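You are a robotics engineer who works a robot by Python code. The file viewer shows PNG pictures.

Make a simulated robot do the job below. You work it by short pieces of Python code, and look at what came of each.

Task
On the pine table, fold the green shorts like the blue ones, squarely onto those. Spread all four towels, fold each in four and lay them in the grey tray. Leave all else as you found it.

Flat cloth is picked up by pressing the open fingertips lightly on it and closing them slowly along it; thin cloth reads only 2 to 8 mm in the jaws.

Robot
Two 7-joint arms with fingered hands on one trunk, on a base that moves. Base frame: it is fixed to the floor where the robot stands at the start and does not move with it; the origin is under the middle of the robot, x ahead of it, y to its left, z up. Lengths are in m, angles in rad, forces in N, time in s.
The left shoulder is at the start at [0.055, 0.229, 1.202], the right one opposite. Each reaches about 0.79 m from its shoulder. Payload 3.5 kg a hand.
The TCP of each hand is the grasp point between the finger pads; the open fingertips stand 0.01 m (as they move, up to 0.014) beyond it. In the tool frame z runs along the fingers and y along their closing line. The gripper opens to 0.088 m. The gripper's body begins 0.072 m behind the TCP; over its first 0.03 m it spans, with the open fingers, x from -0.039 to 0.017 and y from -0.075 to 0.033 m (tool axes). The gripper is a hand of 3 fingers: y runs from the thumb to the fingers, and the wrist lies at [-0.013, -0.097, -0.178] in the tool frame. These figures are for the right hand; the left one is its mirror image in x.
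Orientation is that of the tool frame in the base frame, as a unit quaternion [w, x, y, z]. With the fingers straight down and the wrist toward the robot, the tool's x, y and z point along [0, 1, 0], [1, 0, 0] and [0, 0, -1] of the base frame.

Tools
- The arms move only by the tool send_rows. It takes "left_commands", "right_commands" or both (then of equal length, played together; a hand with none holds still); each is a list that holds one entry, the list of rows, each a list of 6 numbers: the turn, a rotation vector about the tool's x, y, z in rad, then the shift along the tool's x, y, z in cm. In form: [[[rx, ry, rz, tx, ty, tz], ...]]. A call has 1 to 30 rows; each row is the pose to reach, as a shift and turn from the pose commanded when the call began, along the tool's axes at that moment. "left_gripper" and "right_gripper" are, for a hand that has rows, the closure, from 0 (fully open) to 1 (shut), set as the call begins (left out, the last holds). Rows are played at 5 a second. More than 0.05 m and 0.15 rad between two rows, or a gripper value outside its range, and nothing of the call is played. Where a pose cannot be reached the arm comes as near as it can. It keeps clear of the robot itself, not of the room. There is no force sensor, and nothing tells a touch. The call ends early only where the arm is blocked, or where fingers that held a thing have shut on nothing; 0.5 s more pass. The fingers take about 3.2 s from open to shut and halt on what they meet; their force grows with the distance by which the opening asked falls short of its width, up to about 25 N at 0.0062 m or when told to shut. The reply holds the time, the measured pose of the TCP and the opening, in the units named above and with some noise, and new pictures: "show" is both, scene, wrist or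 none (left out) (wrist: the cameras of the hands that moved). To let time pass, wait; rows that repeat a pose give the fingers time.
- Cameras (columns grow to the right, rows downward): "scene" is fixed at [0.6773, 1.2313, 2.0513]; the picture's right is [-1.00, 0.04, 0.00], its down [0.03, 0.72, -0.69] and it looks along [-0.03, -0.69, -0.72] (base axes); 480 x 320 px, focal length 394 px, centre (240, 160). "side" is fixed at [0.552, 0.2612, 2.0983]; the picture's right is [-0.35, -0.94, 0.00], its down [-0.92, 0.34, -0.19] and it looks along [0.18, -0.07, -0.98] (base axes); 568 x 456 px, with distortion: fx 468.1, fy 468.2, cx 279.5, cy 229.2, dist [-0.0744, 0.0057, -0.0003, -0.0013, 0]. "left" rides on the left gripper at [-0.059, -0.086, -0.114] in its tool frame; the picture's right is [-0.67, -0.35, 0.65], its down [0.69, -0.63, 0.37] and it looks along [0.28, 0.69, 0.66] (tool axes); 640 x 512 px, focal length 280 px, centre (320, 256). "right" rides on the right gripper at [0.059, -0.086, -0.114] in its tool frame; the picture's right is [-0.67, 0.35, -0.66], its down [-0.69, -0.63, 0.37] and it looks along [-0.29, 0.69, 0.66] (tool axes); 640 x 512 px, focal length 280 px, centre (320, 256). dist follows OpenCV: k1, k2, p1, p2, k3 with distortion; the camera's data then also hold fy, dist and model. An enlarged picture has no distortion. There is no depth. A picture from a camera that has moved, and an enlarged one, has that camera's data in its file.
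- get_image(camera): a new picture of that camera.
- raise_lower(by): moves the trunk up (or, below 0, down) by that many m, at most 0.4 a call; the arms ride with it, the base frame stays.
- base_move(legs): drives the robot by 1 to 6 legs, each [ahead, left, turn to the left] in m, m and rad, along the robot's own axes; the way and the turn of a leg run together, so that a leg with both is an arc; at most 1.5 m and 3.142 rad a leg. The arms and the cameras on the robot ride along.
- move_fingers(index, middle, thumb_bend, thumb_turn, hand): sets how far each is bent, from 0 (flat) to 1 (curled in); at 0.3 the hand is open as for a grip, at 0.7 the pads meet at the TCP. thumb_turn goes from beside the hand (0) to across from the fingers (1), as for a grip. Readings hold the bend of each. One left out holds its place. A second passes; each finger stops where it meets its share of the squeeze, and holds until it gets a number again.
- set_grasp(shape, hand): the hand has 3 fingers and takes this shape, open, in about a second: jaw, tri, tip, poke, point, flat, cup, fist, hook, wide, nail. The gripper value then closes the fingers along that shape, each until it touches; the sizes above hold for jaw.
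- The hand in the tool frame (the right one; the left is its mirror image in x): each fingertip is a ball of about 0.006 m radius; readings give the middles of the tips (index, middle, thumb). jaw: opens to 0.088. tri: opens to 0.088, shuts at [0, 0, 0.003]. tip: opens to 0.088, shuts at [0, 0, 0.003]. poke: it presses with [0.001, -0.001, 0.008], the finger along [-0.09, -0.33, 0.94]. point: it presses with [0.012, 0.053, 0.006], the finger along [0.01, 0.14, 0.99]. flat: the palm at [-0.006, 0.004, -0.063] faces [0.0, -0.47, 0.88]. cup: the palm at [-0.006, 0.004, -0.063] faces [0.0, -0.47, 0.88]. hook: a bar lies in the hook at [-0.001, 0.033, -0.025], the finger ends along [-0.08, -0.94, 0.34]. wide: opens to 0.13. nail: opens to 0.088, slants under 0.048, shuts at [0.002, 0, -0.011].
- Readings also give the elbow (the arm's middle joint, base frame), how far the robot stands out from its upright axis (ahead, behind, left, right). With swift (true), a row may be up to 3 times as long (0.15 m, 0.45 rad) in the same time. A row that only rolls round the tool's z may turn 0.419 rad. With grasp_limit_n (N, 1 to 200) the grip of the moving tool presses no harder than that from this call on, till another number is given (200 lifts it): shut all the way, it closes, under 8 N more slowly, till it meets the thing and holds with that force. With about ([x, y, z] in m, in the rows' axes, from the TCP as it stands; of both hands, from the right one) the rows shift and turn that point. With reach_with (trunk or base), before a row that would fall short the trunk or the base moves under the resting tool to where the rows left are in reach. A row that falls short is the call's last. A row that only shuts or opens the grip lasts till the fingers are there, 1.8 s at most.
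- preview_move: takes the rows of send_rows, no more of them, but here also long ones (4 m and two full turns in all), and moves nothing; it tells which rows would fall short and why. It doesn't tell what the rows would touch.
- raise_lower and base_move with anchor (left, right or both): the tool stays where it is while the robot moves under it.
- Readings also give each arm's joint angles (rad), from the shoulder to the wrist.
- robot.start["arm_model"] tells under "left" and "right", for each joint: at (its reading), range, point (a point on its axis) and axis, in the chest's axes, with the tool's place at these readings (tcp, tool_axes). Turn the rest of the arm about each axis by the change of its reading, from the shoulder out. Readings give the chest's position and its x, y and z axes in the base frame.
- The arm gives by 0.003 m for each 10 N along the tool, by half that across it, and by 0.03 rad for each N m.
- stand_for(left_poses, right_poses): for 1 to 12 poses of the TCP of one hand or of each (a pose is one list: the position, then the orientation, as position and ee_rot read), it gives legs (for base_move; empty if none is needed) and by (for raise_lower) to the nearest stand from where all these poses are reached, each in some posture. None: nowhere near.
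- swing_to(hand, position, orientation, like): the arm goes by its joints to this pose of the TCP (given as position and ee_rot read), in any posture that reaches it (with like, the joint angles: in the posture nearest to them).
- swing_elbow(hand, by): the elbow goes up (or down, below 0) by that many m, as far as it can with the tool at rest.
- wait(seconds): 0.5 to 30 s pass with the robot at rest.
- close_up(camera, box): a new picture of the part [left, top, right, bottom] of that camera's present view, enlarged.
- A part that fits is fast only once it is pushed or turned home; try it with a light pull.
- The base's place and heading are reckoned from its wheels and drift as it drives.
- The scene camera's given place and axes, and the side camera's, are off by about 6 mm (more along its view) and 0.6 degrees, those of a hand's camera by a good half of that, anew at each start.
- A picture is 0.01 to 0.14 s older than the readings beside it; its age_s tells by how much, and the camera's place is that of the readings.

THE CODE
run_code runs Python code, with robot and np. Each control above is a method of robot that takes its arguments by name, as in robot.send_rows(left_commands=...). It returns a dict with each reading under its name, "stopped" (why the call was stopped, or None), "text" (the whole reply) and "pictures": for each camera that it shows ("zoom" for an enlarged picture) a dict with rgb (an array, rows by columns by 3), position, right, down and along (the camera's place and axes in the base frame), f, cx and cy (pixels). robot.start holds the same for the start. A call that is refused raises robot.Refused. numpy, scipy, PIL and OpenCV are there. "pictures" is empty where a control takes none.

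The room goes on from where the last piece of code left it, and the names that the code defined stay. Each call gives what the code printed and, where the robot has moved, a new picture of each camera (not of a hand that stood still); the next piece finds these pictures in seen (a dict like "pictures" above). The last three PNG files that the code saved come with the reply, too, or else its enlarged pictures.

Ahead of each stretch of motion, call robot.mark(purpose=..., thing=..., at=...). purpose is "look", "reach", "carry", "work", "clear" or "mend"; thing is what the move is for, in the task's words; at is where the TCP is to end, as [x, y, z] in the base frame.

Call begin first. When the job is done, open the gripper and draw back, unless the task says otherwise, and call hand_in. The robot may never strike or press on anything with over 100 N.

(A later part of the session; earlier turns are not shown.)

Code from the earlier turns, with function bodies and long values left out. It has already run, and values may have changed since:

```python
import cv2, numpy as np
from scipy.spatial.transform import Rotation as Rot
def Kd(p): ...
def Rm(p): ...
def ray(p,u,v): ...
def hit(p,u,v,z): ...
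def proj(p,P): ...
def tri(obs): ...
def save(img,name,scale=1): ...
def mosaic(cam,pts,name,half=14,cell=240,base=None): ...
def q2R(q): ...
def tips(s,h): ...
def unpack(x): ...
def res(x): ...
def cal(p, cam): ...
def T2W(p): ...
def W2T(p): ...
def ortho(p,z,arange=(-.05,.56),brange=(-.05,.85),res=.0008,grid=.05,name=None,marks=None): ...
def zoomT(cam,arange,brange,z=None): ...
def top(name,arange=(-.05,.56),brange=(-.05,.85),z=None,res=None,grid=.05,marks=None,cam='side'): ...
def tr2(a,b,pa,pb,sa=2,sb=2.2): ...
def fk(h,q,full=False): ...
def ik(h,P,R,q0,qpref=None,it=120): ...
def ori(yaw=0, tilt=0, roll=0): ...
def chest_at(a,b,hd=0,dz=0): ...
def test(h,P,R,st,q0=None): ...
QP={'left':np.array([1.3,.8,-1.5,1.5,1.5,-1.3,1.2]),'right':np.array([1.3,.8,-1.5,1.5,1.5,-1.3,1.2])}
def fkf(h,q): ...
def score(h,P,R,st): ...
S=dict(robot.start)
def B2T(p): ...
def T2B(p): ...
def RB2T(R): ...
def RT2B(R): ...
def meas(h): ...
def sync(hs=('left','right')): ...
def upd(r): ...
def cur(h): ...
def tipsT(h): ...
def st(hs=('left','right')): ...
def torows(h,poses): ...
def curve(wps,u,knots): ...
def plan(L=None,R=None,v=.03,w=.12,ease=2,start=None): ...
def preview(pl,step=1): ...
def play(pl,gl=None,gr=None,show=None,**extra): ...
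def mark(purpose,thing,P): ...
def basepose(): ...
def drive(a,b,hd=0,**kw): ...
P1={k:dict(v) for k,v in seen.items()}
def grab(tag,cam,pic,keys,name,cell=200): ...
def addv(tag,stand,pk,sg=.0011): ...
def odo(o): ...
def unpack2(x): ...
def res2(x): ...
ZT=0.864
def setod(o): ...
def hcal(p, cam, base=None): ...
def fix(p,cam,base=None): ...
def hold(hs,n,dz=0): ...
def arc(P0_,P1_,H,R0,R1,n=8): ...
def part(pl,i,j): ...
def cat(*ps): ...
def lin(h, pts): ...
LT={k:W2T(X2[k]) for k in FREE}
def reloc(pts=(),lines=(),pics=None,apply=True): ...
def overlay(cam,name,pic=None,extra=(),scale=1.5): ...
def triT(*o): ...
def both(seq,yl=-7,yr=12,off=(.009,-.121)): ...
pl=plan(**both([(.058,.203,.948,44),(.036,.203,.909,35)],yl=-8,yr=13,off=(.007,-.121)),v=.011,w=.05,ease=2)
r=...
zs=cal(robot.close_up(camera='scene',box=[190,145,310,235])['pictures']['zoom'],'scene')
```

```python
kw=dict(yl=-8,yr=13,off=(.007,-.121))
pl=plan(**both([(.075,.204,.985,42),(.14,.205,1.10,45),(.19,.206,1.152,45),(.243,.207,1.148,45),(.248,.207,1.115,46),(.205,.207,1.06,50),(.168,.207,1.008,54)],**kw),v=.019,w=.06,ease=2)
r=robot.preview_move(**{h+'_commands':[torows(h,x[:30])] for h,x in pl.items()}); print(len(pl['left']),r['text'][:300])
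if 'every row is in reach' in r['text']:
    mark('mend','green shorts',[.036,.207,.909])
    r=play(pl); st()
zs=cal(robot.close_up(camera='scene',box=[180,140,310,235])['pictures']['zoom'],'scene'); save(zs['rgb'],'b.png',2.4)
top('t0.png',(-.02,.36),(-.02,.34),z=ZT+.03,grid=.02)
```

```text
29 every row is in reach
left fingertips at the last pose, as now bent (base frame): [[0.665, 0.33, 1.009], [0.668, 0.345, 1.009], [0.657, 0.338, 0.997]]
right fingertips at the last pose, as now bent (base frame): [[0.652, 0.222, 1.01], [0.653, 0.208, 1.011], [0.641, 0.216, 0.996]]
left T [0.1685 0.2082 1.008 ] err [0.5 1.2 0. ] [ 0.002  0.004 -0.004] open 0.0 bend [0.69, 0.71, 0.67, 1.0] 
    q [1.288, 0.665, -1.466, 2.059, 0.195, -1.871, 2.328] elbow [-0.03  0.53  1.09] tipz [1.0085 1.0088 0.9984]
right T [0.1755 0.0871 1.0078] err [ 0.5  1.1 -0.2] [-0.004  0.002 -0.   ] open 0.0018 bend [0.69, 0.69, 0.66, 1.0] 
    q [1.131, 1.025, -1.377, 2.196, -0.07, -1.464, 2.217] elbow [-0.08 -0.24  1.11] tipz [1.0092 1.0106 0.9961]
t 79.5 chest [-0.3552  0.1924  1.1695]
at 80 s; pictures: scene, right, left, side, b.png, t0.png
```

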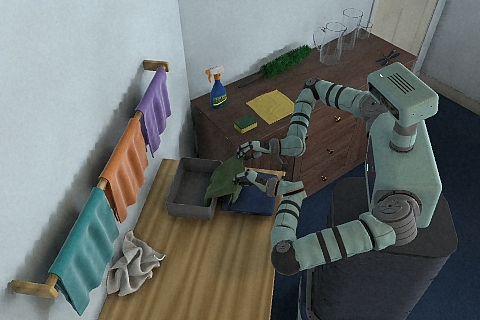

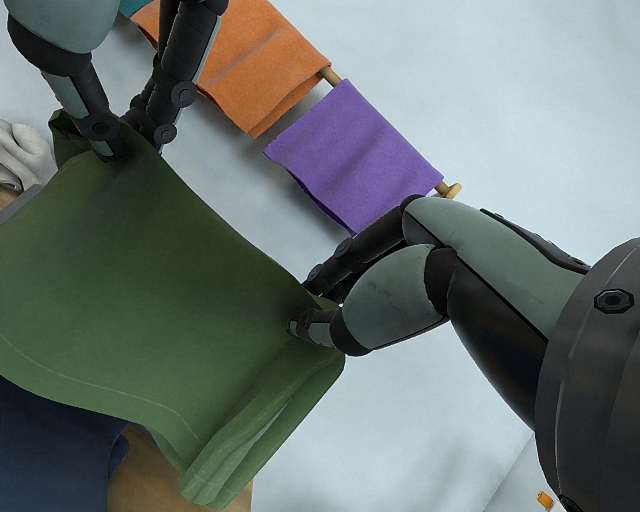

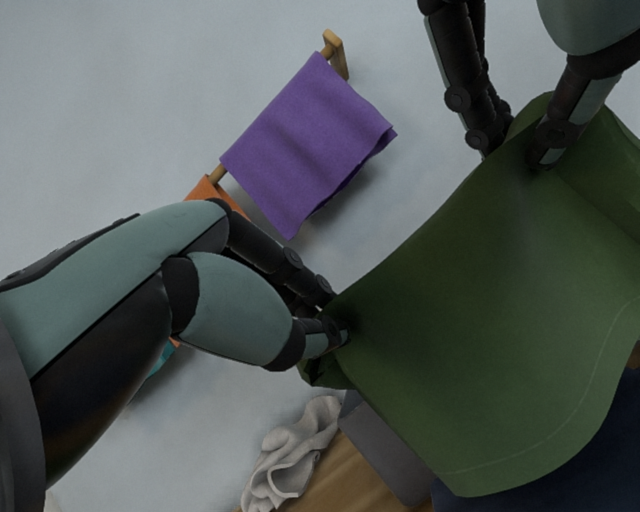

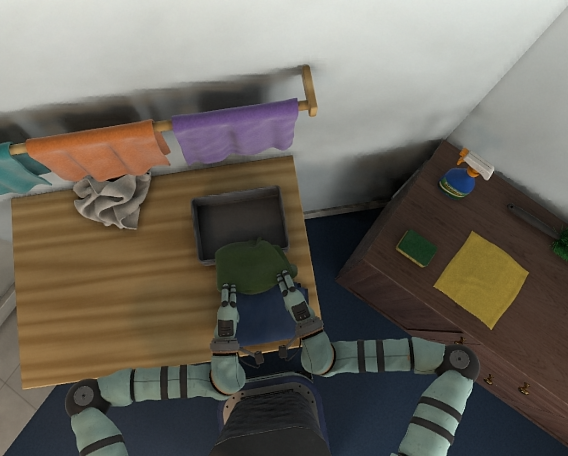

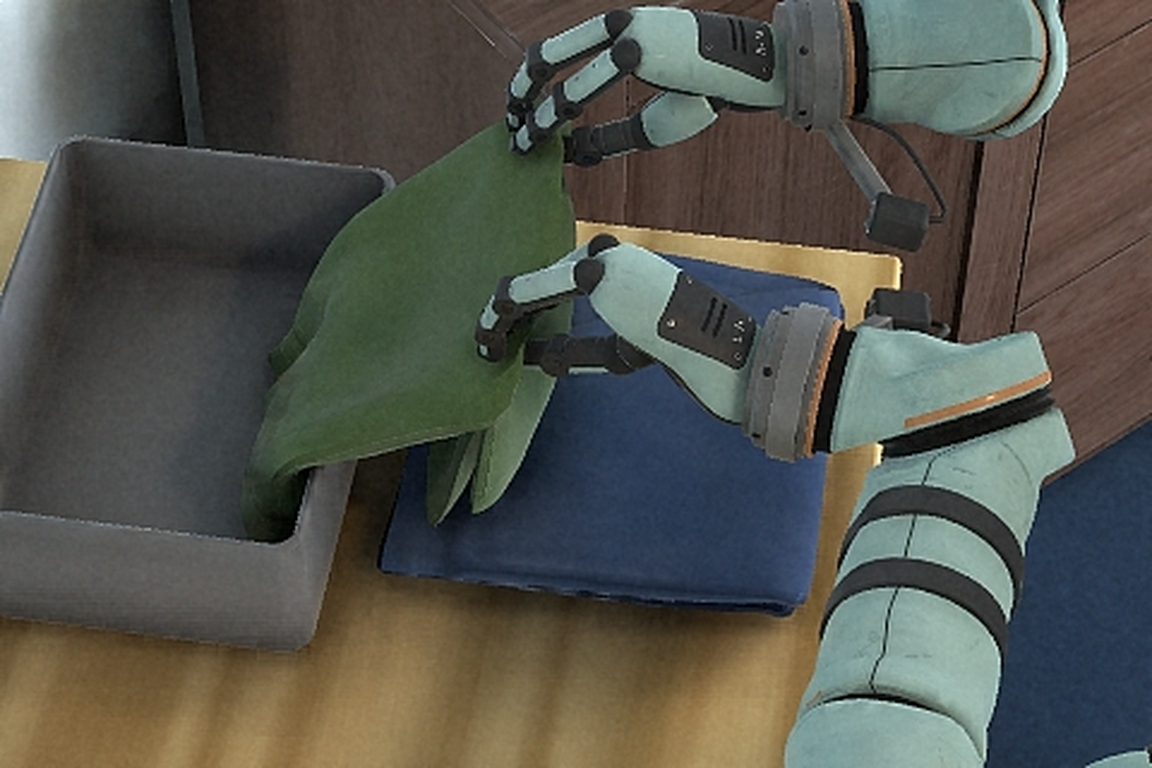

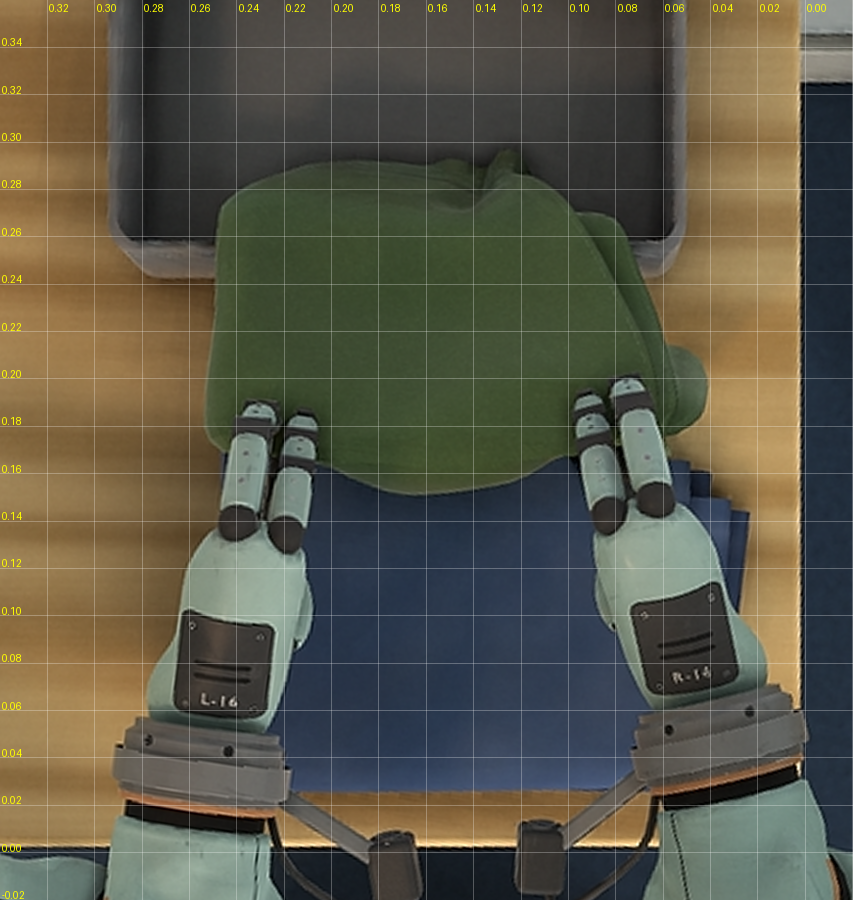

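```python
mark('carry','green shorts',[.037,.207,.909])
pl=plan(**both([(.128,.207,.994,54),(.088,.207,.974,51),(.056,.207,.945,44),(.037,.207,.909,36)],**kw),v=.012,w=.05,ease=2)
r=play(pl); st()
zs=cal(robot.close_up(camera='scene',box=[190,145,310,235])['pictures']['zoom'],'scene'); save(zs['rgb'],'b.png',2.4)
top('t0.png',(-.02,.30),(-.02,.34),z=ZT+.03,grid=.02)
```

```text
left T [0.0369 0.2081 0.9099] err [-0.1  1.1  0.9] [ 0.    -0.001 -0.   ] open 0.0 bend [0.7, 0.71, 0.67, 1.0] 
    q [0.953, 0.546, -1.471, 2.274, 0.332, -2.185, 2.314] elbow [-0.08  0.53  1.  ] tipz [0.9084 0.9092 0.9012]
right T [0.0441 0.0872 0.9093] err [0.1 1.2 0.3] [-0.001 -0.    -0.001] open 0.0016 bend [0.69, 0.7, 0.66, 1.0] 
    q [0.878, 0.97, -1.461, 2.445, 0.07, -1.749, 2.175] elbow [-0.12 -0.25  1.05] tipz [0.9086 0.9099 0.8992]
t 84.5 chest [-0.3567  0.1925  1.1701]
at 84 s; pictures: scene, right, left, side, b.png, t0.png
```

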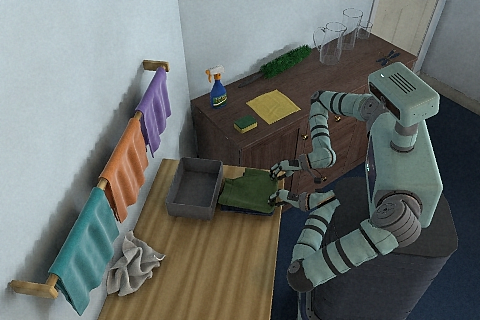

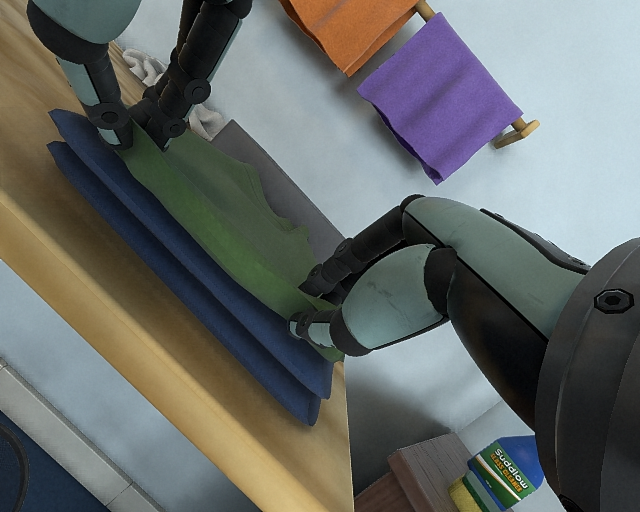

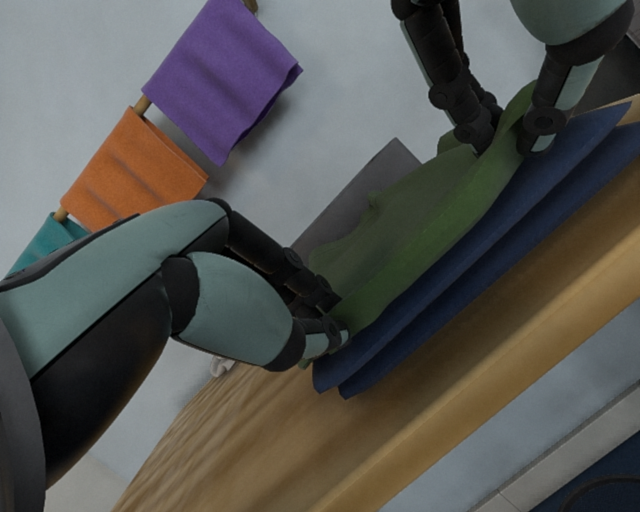

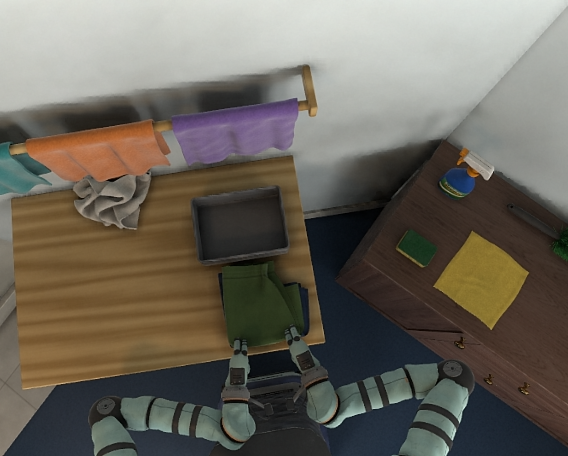

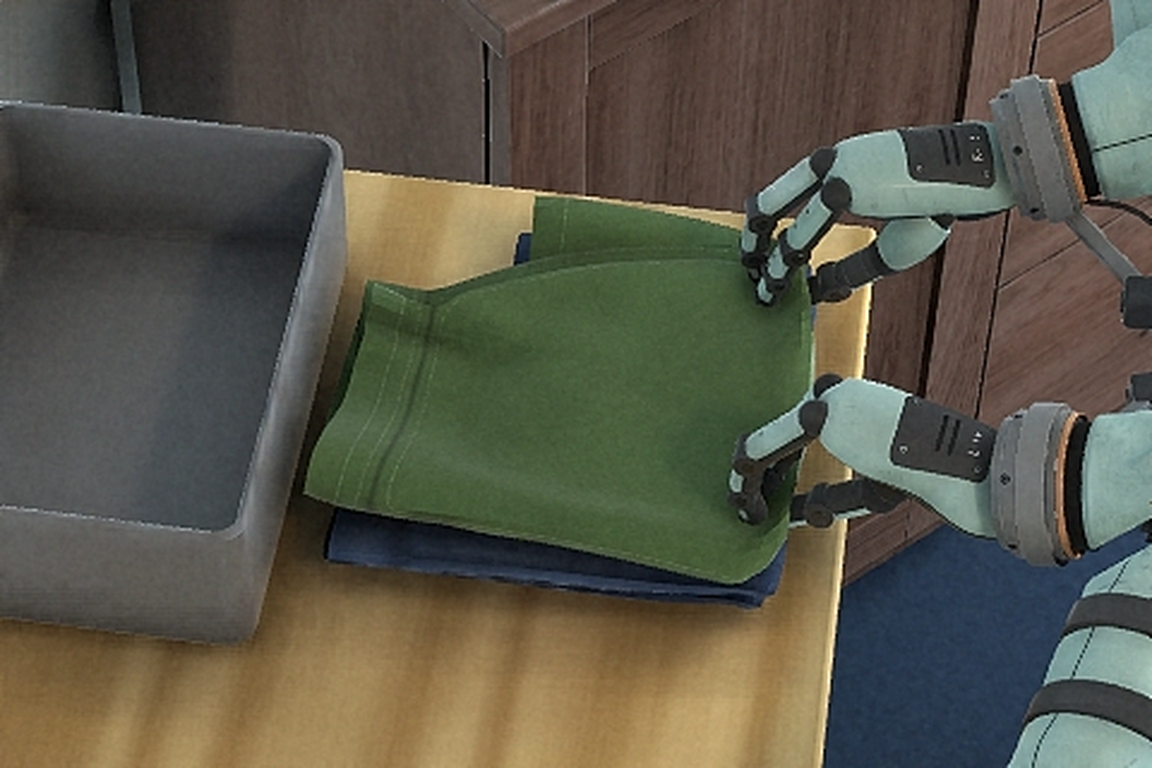

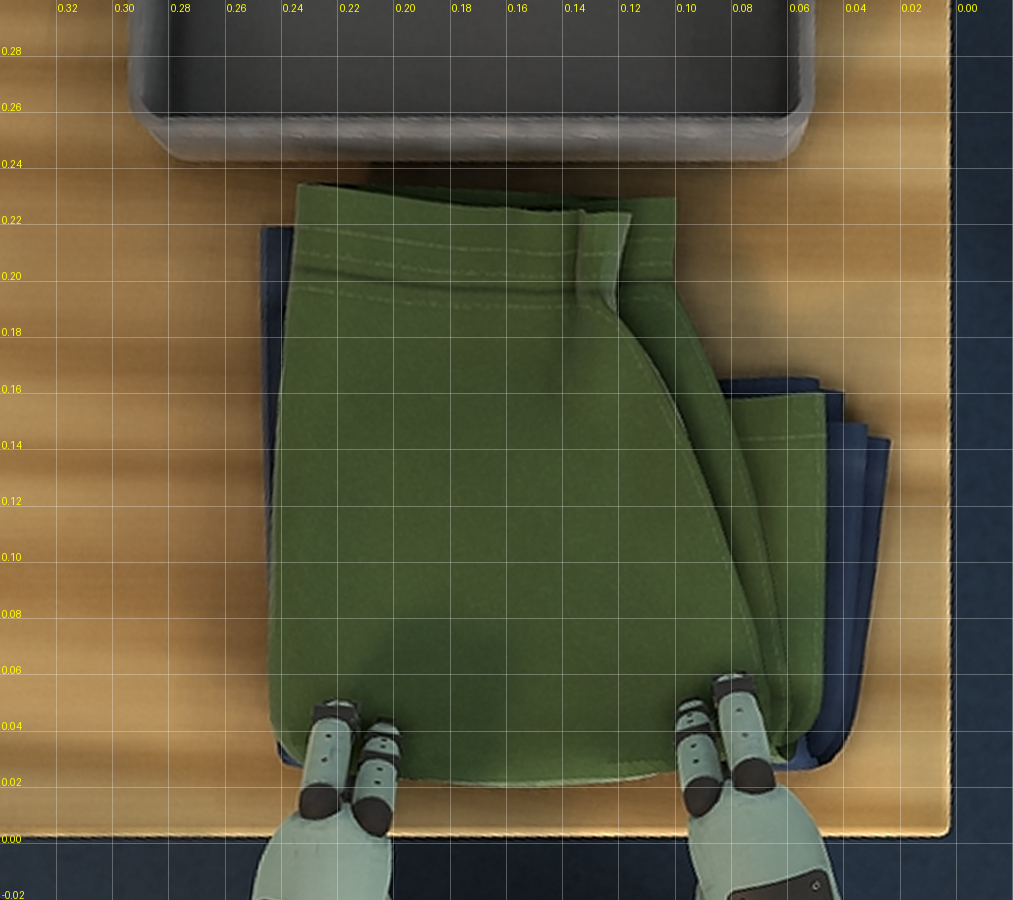

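```python
pl={'left':lin('left',[([-.002,.0,-.001],None),([-.005,.0,-.002],None)]),'right':lin('right',[([0,0,-.001],None),([0,0,-.002],None)])}
r=play(pl)
mark('clear','green shorts',[.04,.215,1.02])
(PL,RL),(PR,RR)=cur('left'),cur('right')
def rel(P,yaw,seq): return [(P+np.array(d),ori(yaw,t)) for d,t in seq]
seq=[([0,0,.001],36),([-.001,0,.002],36),([-.002,0,.003],35),([-.003,0,.004],34),([-.004,0,.006],33),([-.005,0,.008],32),([-.006,0,.011],31),([-.007,0,.015],29),([-.007,0,.022],27),([-.006,0,.035],24),([-.003,0,.055],20),([.003,0,.08],16),([.01,0,.1],13),([.015,0,.11],12)]
pl={'left':rel(PL,-8,seq),'right':rel(PR,13,seq)}
r=play(pl,gl=.4,gr=.4); st()
zs=cal(robot.close_up(camera='scene',box=[190,145,310,235])['pictures']['zoom'],'scene'); save(zs['rgb'],'b.png',2.4)
top('t0.png',(-.02,.30),(-.02,.34),z=ZT+.03,grid=.02)
```

```text
ENDED EARLY ['left', 'right'] clock: 88.9
left_position: [0.5368, 0.3602, 1.006]
left_ee_rot: [0.094, 0.807, 0.579, 0.068]
left_opening: 0.053
left_shape: jaw
left_bend: [0.46, 0.46, 0.46, 1.0]
left_fingertips: [[-0.0046, 0.0333, 0.0033], [0.0099, 0.0326, 0.0027], [0.0, -0.0341, 0.0025]]
left_joint angles: [0.92, 0.307, -0.787, 2.328, 1.358, -2.793, 2.239]
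left_elbow: [0.47, 0.633, 0.98]
right_position: [0.5246, 0.2397, 1.0008]
right_ee_rot: [0.084, 0.685, 0.718, 0.087]
right_opening: 0.0536
right_shape: jaw
right_bend: [0.46, 0.46, 0.45, 1.0]
right_fingertips: [[0.0052, 0.0319, 0.0029], [-0.0089, 0.0314, 0.0029], [-0.0003, -0.0328, 0.003]]
right_joint angles: [0.438, -0.166, -0.201, 2.477, 0.771, -2.452, 0.915]
right_elbow: [0.262, 0.219, 0.893]
right hand out of reach, approached as far as the arm can: row 13 (row 13: the arm would meet the robot's body; short by 0.007 m and 0.017 rad)
left joints allow a turn about the tool's z of: [5.934, 0.0]
right joints allow a turn about the tool's z of: [0.0, -4.712]
trunk travel left (down, up): [-0.247, 0.208]
robot x, y, heading: [0.1335, 0.4187, -0.177]
stands out: [0.47, 0.25, 0.35, 0.31]
chest position: [0.1421, 0.4174, 1.1702]
chest axes: [[0.9775, -0.175, -0.1177], [0.1762, 0.9843, -0.0002], [0.1159, -0.0206, 0.9931]]
Traceback (most recent call last):
  File "code43", line 8, in <module>
    r=play(pl,gl=.4,gr=.4); st()
  File "code15", line 71, in play
    print('ENDED EARLY',bad,r['text'][:1500]); raise RuntimeError('move ended early')
                                               ^^^^^^^^^^^^^^^^^^^^^^^^^^^^^^^^^^^^^^
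RuntimeError: move ended early
at 89 s; pictures: scene, right, left, side
```

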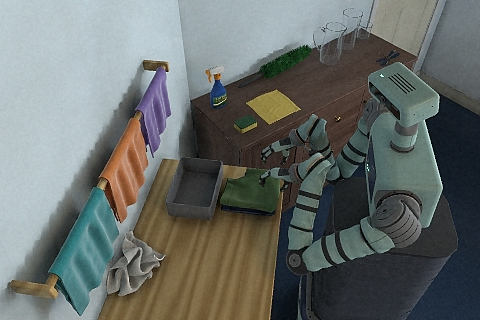

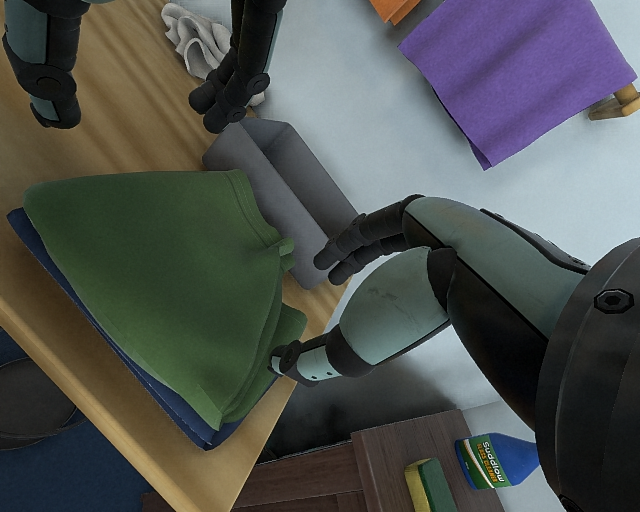

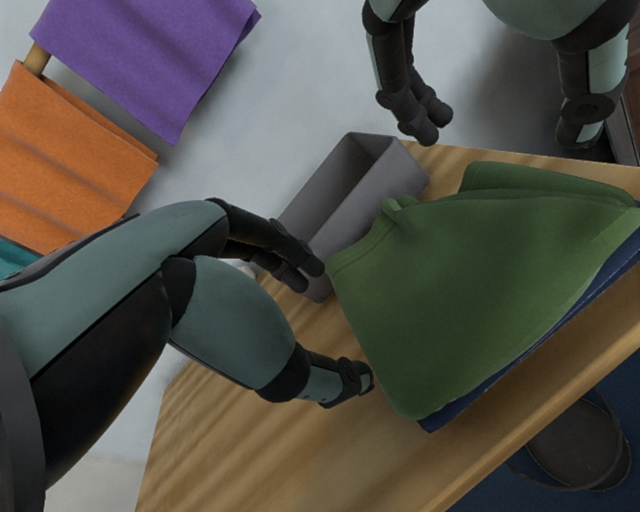

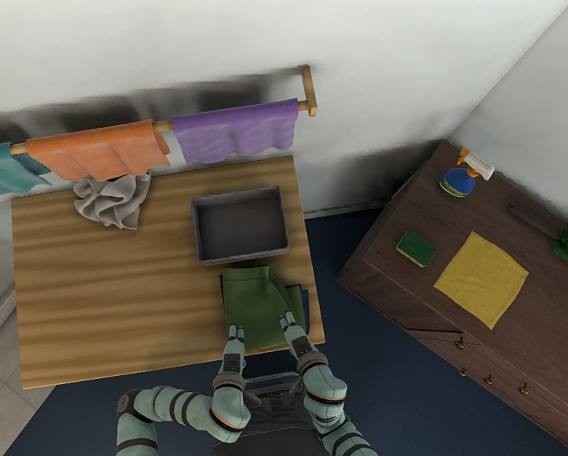

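```python
sync(); st()
zs=cal(robot.close_up(camera='scene',box=[200,120,400,300])['pictures']['zoom'],'scene'); save(zs['rgb'],'b.png',2.2)
top('t0.png',(-.02,.30),(-.02,.34),z=ZT+.03,grid=.02)
pg=top('t1.png',(.33,.56),(.36,.66),z=ZT+.015,grid=.02)
```

```text
left T [0.042  0.2086 1.006 ] err [0. 0. 0.] [0. 0. 0.] open 0.053 bend [0.46, 0.46, 0.46, 1.0] 
    q [0.92, 0.307, -0.787, 2.328, 1.358, -2.793, 2.239] elbow [-0.07  0.46  0.98] tipz [1.0105 1.0109 0.9957]
right T [0.0519 0.0879 1.0008] err [0. 0. 0.] [0. 0. 0.] open 0.0536 bend [0.46, 0.46, 0.45, 1.0] 
    q [0.438, -0.166, -0.201, 2.477, 0.771, -2.452, 0.915] elbow [-0.2   0.02  0.89] tipz [1.0056 1.0055 0.99  ]
t 88.9 chest [-0.3566  0.1932  1.1702]
at 89 s; pictures: b.png, t0.png, t1.png
```

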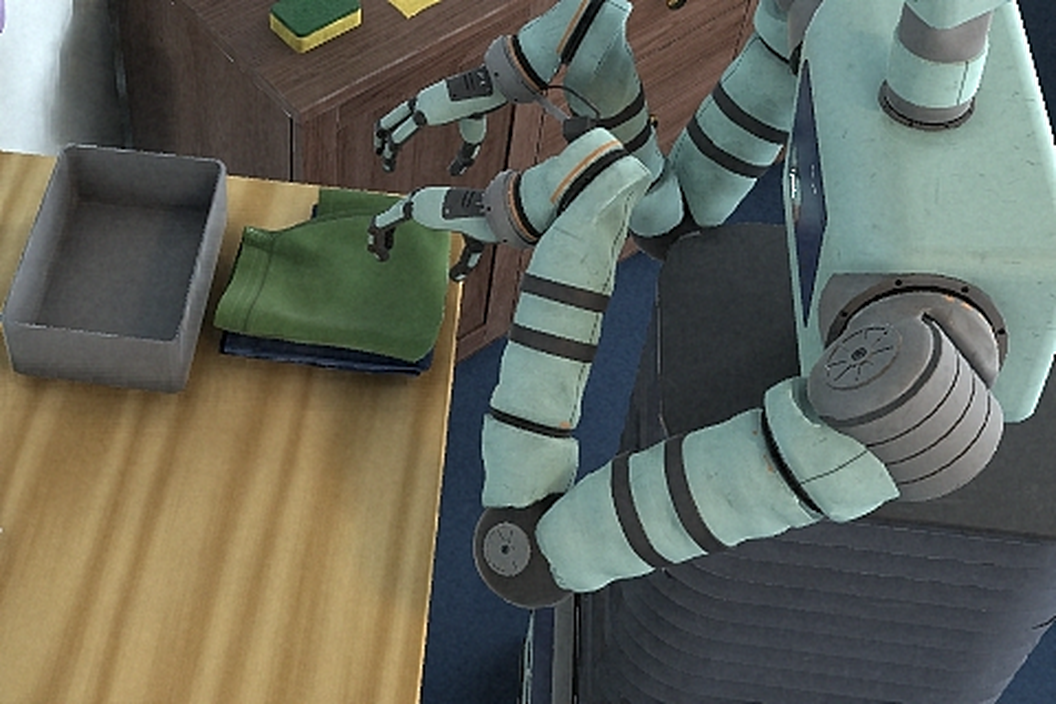

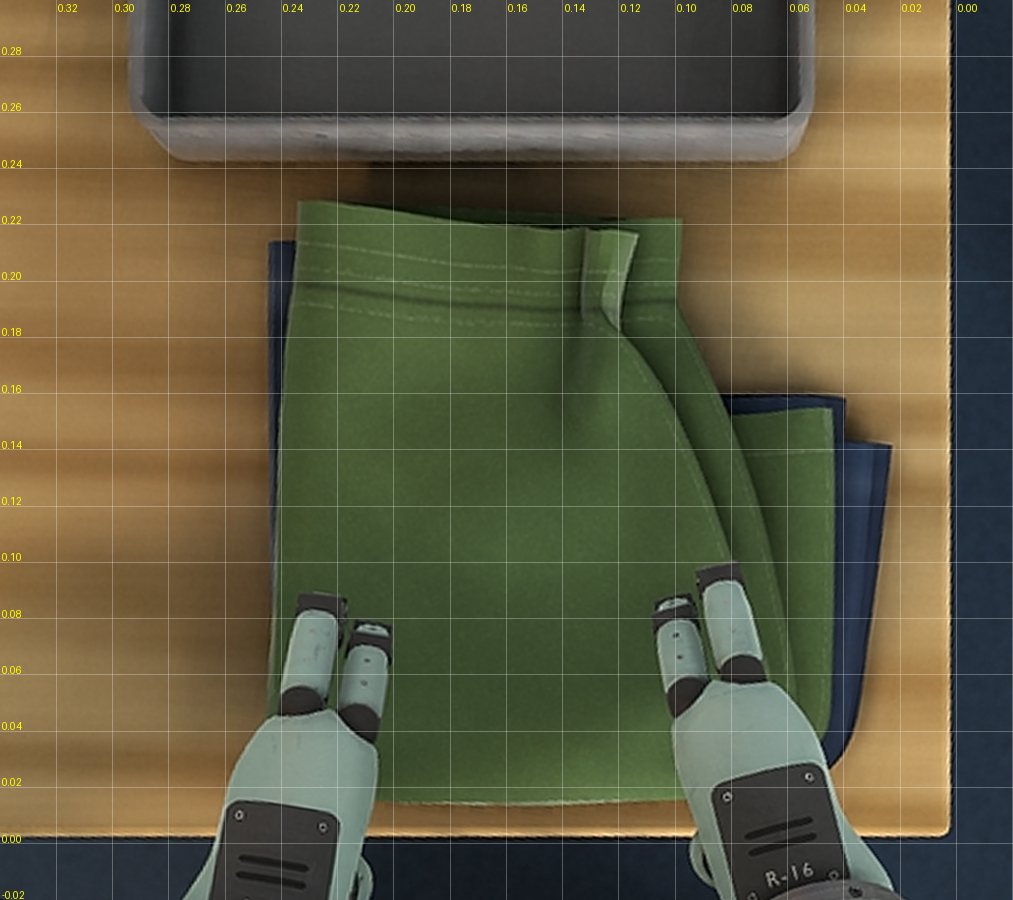

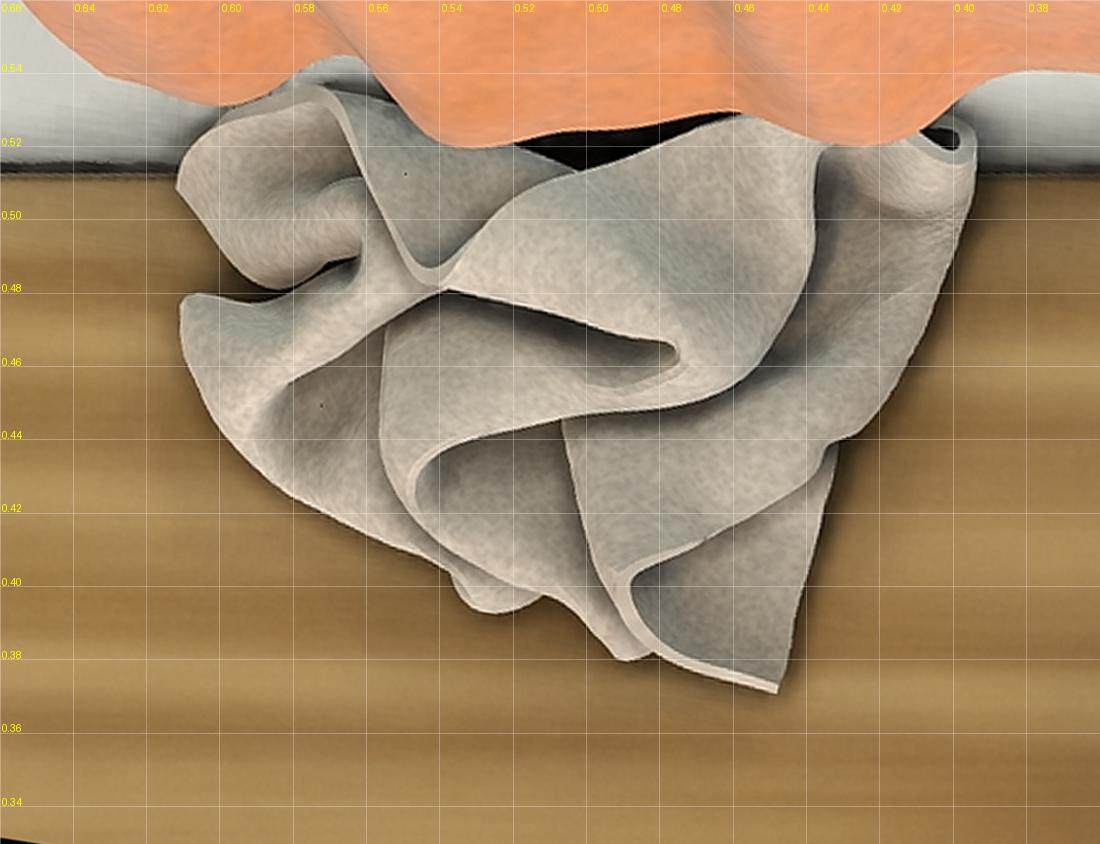

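```python
def chest_now():
    A=np.array(S['chest axes']).T; U,_,Vt=np.linalg.svd(A); return B2T(S['chest position']),RB2T(U@Vt)
def ikT(h,P,R,qp=None,ch=None,it=60):
    c,A=ch or chest_now(); qp=np.array(QP[h] if qp is None else qp,float)
    q,e=ik(h,A.T@(np.array(P)-c),A.T@R,qp,qp,it=it); pts=fk(h,q,True)[2]
    return q,e,c+A@pts[3],c+A@pts[5]
def quatB(R):
    x,y,z,w=Rot.from_matrix(RT2B(R)).as_quat(); return [float(w),float(x),float(y),float(z)]
def swing(h,P,R,like):
    r=upd(robot.swing_to(hand=h,position=[float(x) for x in T2B(P)],orientation=quatB(R),like=[float(x) for x in like])); sync([h]); return r
QN=np.array([1.6,.95,-1.5,1.8,1.4,-1.3,1.5])
for h,P,R in [('right',[.22,.06,1.03],ori(15,0)),('left',[.08,.32,1.04],ori(-55,10))]:
    print(h,ikT(h,P,R,QN))
W=chest_at(-.30,.58)
print(ikT('right',[.382,.452,.872],ori(15),QN,W))
print(ikT('right',[.17,.50,1.33],ori(20,40),QN,W))
gz=[robot.close_up(camera='right',box=[140,0,280,112])['pictures']['zoom']['rgb']]
zs=cal(robot.close_up(camera='scene',box=[90,225,200,300])['pictures']['zoom'],'scene'); save(zs['rgb'],'b.png',2.2)
a=P1['left']['rgb'][130:240,420:540]; b=P1['right']['rgb'][180:290,130:250]; save(np.hstack([a,b]),'a.png',5)
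```

```text
right (array([ 1.6428,  1.0253, -1.3899,  1.6979,  1.5555, -1.2134,  1.2484]), np.float64(2.4737366003257443e-16), array([-0.0452, -0.2042,  1.2303]), array([0.1297, 0.0228, 1.2078]))
left (array([ 1.4196,  1.3851, -1.2093,  2.2005,  1.684 , -0.7805,  0.4694]), np.float64(2.5711311999334357e-16), array([-0.1307,  0.6755,  1.2226]), array([0.018 , 0.4307, 1.1983]))
(array([ 1.4179,  0.6157, -1.4232,  0.9821,  1.4307, -0.8385,  0.8048]), np.float64(1.602749913309878e-16), array([0.0551, 0.2711, 1.127 ]), array([0.2917, 0.4148, 1.0498]))
(array([ 2.0422,  1.297 , -1.0925,  2.1839,  1.437 , -1.3814,  1.6617]), np.float64(1.8050412397042285e-16), array([-0.0571,  0.1502,  1.3344]), array([-0.0028,  0.4237,  1.404 ]))
at 89 s; pictures: b.png, a.png
```

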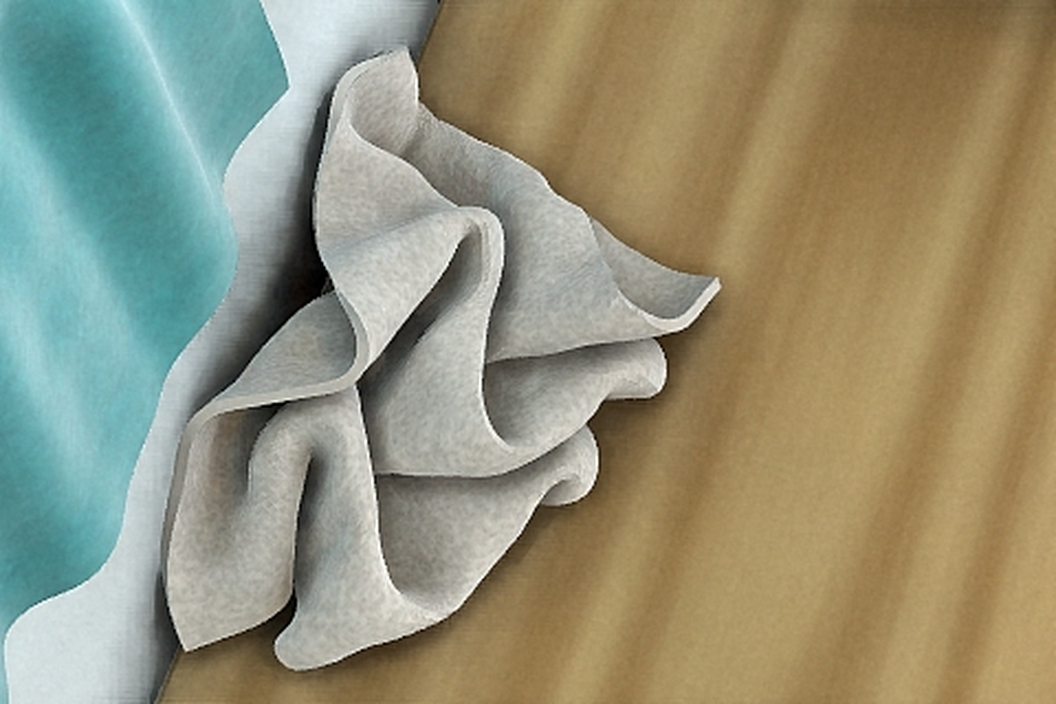

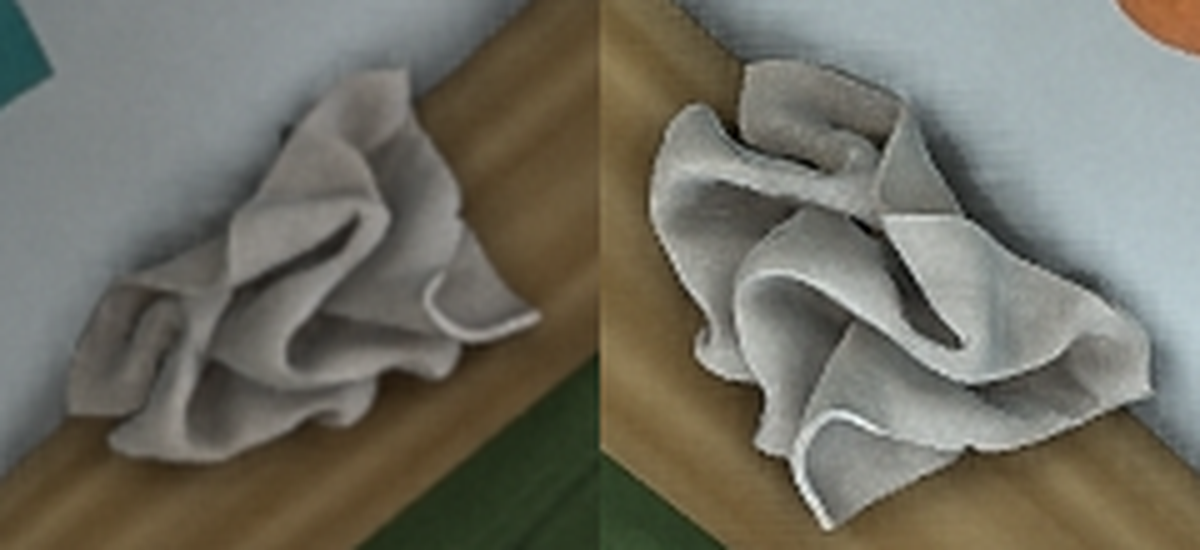

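```python
mark('mend','grey towel',[.22,.06,1.03])
q=ikT('right',[.22,.06,1.03],ori(15,0),QN)[0]; r=swing('right',[.22,.06,1.03],ori(15,0),q); st(['right'])
mark('mend','grey towel',[.09,.32,1.04])
q=ikT('left',[.09,.32,1.04],ori(-50,10),QN)[0]; r=swing('left',[.09,.32,1.04],ori(-50,10),q); st(['left'])
mark('reach','grey towel',[.285,.44,1.03])
r=drive(-.30,.57); st()
```

```text
right T [0.2208 0.0592 1.0304] err [0. 0. 0.] [0. 0. 0.] open 0.0536 bend [0.46, 0.46, 0.45, 1.0] 
    q [1.635, 1.033, -1.368, 1.712, 1.56, -1.236, 1.255] elbow [-0.05 -0.21  1.23] tipz [1.0274 1.0274 1.0275]
t 91.2 chest [-0.3553  0.1924  1.1699]
left T [0.0898 0.3208 1.04  ] err [0. 0. 0.] [0. 0. 0.] open 0.053 bend [0.46, 0.46, 0.46, 1.0] 
    q [1.463, 1.379, -1.251, 2.217, 1.562, -0.796, 0.656] elbow [-0.13  0.67  1.23] tipz [1.0426 1.043  1.0316]
t 93.5 chest [-0.3556  0.1934  1.1712]
base [-0.3029  0.5707  0.0096]
left T [0.1516 0.7014 1.0396] err [0. 0. 0.] [0. 0. 0.] open 0.053 bend [0.46, 0.46, 0.46, 1.0] 
    q [1.463, 1.379, -1.25, 2.218, 1.56, -0.798, 0.661] elbow [-0.07  1.05  1.23] tipz [1.0421 1.0426 1.0312]
right T [0.2837 0.4426 1.03  ] err [0. 0. 0.] [0. 0. 0.] open 0.0536 bend [0.46, 0.46, 0.45, 1.0] 
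    q [1.632, 1.031, -1.37, 1.714, 1.555, -1.236, 1.258] elbow [0.02 0.17 1.23] tipz [1.027  1.027  1.0271]
t 96.5 chest [-0.2926  0.5724  1.1711]
at 97 s; pictures: scene, right, left, side
```

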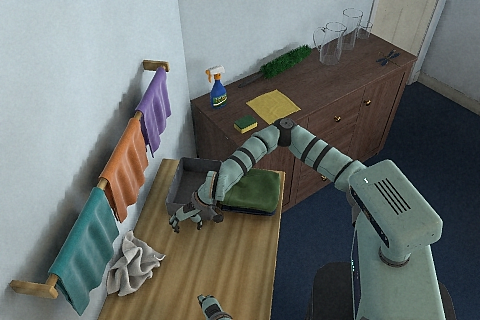

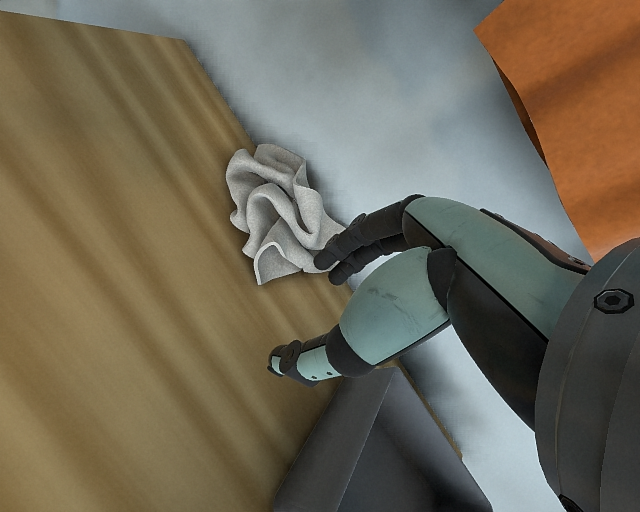

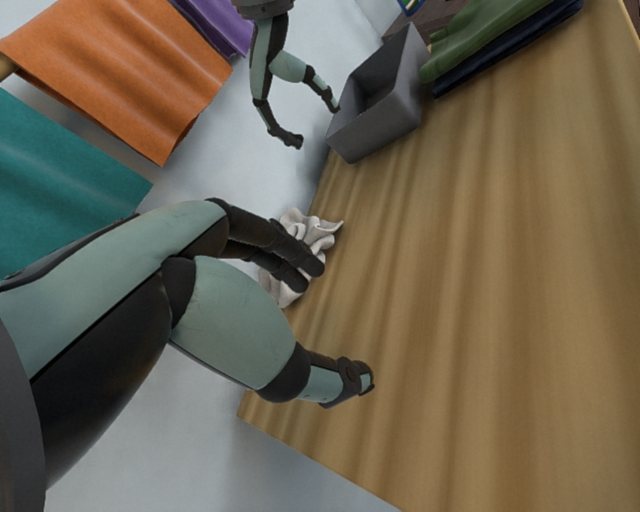

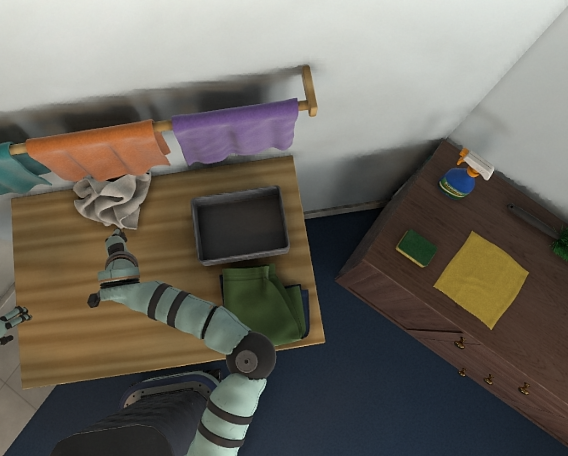

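```python
LT['A']=np.array([.3718,.450,.873])
reloc(pts=[('left',237,415,'FL'),('right',187,39,'FL'),('right',258,285,'A'),('left',343,222,'A')],lines=[('left',398,510,1,.797,.863),('right',2,10,1,.797,.863),('left',639,58,0,.002,.863),('left',620,3,0,.002,.863)])
pR=hcal(seen['right'],'right');pL=hcal(seen['left'],'left')
zr=hcal(robot.close_up(camera='right',box=[205,135,375,300])['pictures']['zoom'],'right',seen['right']); save(zr['rgb'],'a.png',1.6)
zl=hcal(robot.close_up(camera='left',box=[265,185,372,270])['pictures']['zoom'],'left',seen['left']); save(zl['rgb'],'b.png',1.2)
print(triT((pR,258,285),(pL,343,222)), triT((pR,258,285),(pg,*proj(pg,T2W([.371,.448,ZT+.015]))[0])))
print('arch',triT((pR,268,244),(pg,*proj(pg,T2W([.405,.486,ZT+.015]))[0])),'edge end',triT((pR,302,270),(pg,*proj(pg,T2W([.438,.432,ZT+.015]))[0])))
st()
```

```text
odo [ 0.0034 -0.0035 -0.0114] -> [-0.0013 -0.0076 -0.0159] res [-1.1 -0.3 -1.1  0.4  2.  -0.4 -0.8 -1.8  0.1 -1.4  1.3  0.3]
(array([0.3728, 0.4511, 0.8681]), [0.0007, 0.0007]) (array([0.3738, 0.4511, 0.8662]), [0.0005, 0.0005])
arch (array([0.4028, 0.4837, 0.888 ]), [0.0004, 0.0004]) edge end (array([0.4389, 0.4325, 0.8741]), [0.0009, 0.0009])
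left T [0.1489 0.696  1.0396] err [0. 0. 0.] [0. 0. 0.] open 0.053 bend [0.46, 0.46, 0.46, 1.0] 
    q [1.463, 1.379, -1.25, 2.218, 1.56, -0.798, 0.661] elbow [-0.07  1.05  1.23] tipz [1.0421 1.0426 1.0312]
right T [0.2798 0.4366 1.03  ] err [0. 0. 0.] [0. 0. 0.] open 0.0536 bend [0.46, 0.46, 0.45, 1.0] 
    q [1.632, 1.031, -1.37, 1.714, 1.555, -1.236, 1.258] elbow [0.01 0.17 1.23] tipz [1.027  1.027  1.0271]
t 96.5 chest [-0.2959  0.5691  1.1711]
at 97 s; pictures: a.png, b.png
```

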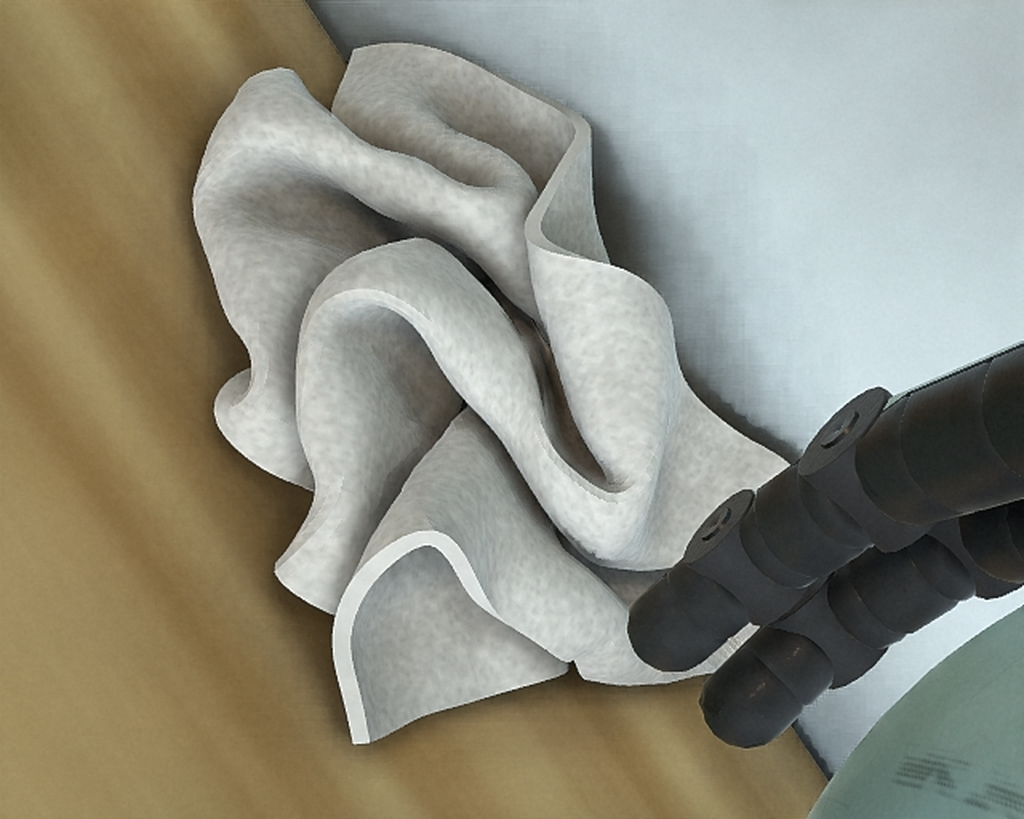

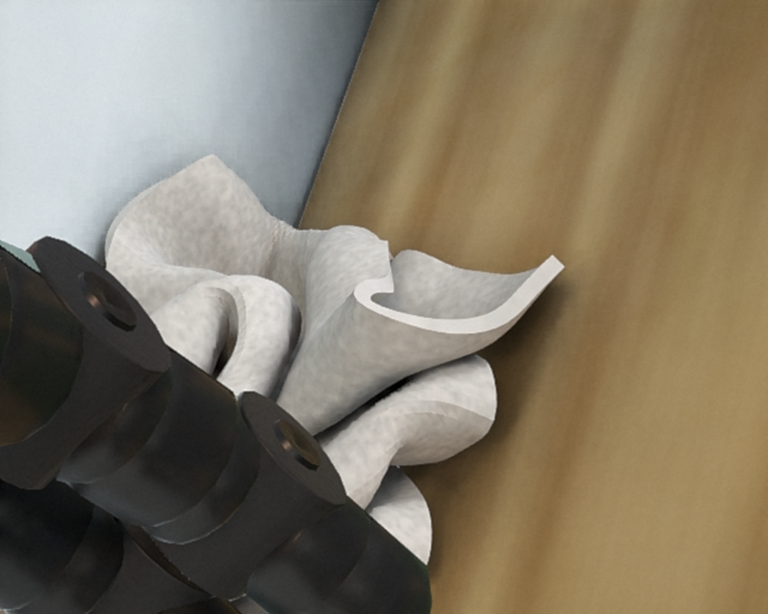

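```python
mark('reach','grey towel',[.382,.456,.869])
pl=plan(R=[([.365,.452,.95],ori(13)),([.381,.456,.90],ori(12)),([.382,.456,.869],ori(12))],v=.02,ease=3)
r=play(pl,gr=.65); st(['right'])
zr=robot.close_up(camera='right',box=[200,200,440,392])['pictures']['zoom']; a=zr['rgb']
r=play(hold(['right'],5),gr=1,grasp_limit_n=10); st(['right']); print(S['right_fingertips'])
b=robot.close_up(camera='right',box=[200,200,440,392])['pictures']['zoom']['rgb']; save(np.hstack([a,b]),'h.png')
save(robot.close_up(camera='left',box=[265,185,372,270])['pictures']['zoom']['rgb'],'b.png',1.2)
```

```text
right T [0.3821 0.4562 0.8731] err [0.1 0.2 4.1] [ 0.001 -0.006 -0.003] open 0.0312 bend [0.56, 0.56, 0.56, 1.0] 
    q [1.407, 0.571, -1.374, 0.963, 1.349, -0.901, 0.922] elbow [0.05 0.27 1.12] tipz [0.8701 0.8703 0.8706]
t 99.4 chest [-0.2973  0.5694  1.1713]
right T [0.3835 0.4563 0.8726] err [1.5 0.3 3.6] [-0.001 -0.004 -0.003] open 0.0 bend [0.66, 0.71, 0.7, 1.0] 
    q [1.408, 0.567, -1.374, 0.956, 1.351, -0.901, 0.918] elbow [0.05 0.27 1.12] tipz [0.8704 0.8682 0.8706]
t 102.4 chest [-0.2965  0.5694  1.1711]
[[0.0053, 0.0122, 0.0022], [-0.0093, 0.0029, 0.0044], [0.0008, -0.0025, 0.002]]
at 102 s; pictures: scene, right, side, h.png, b.png
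```

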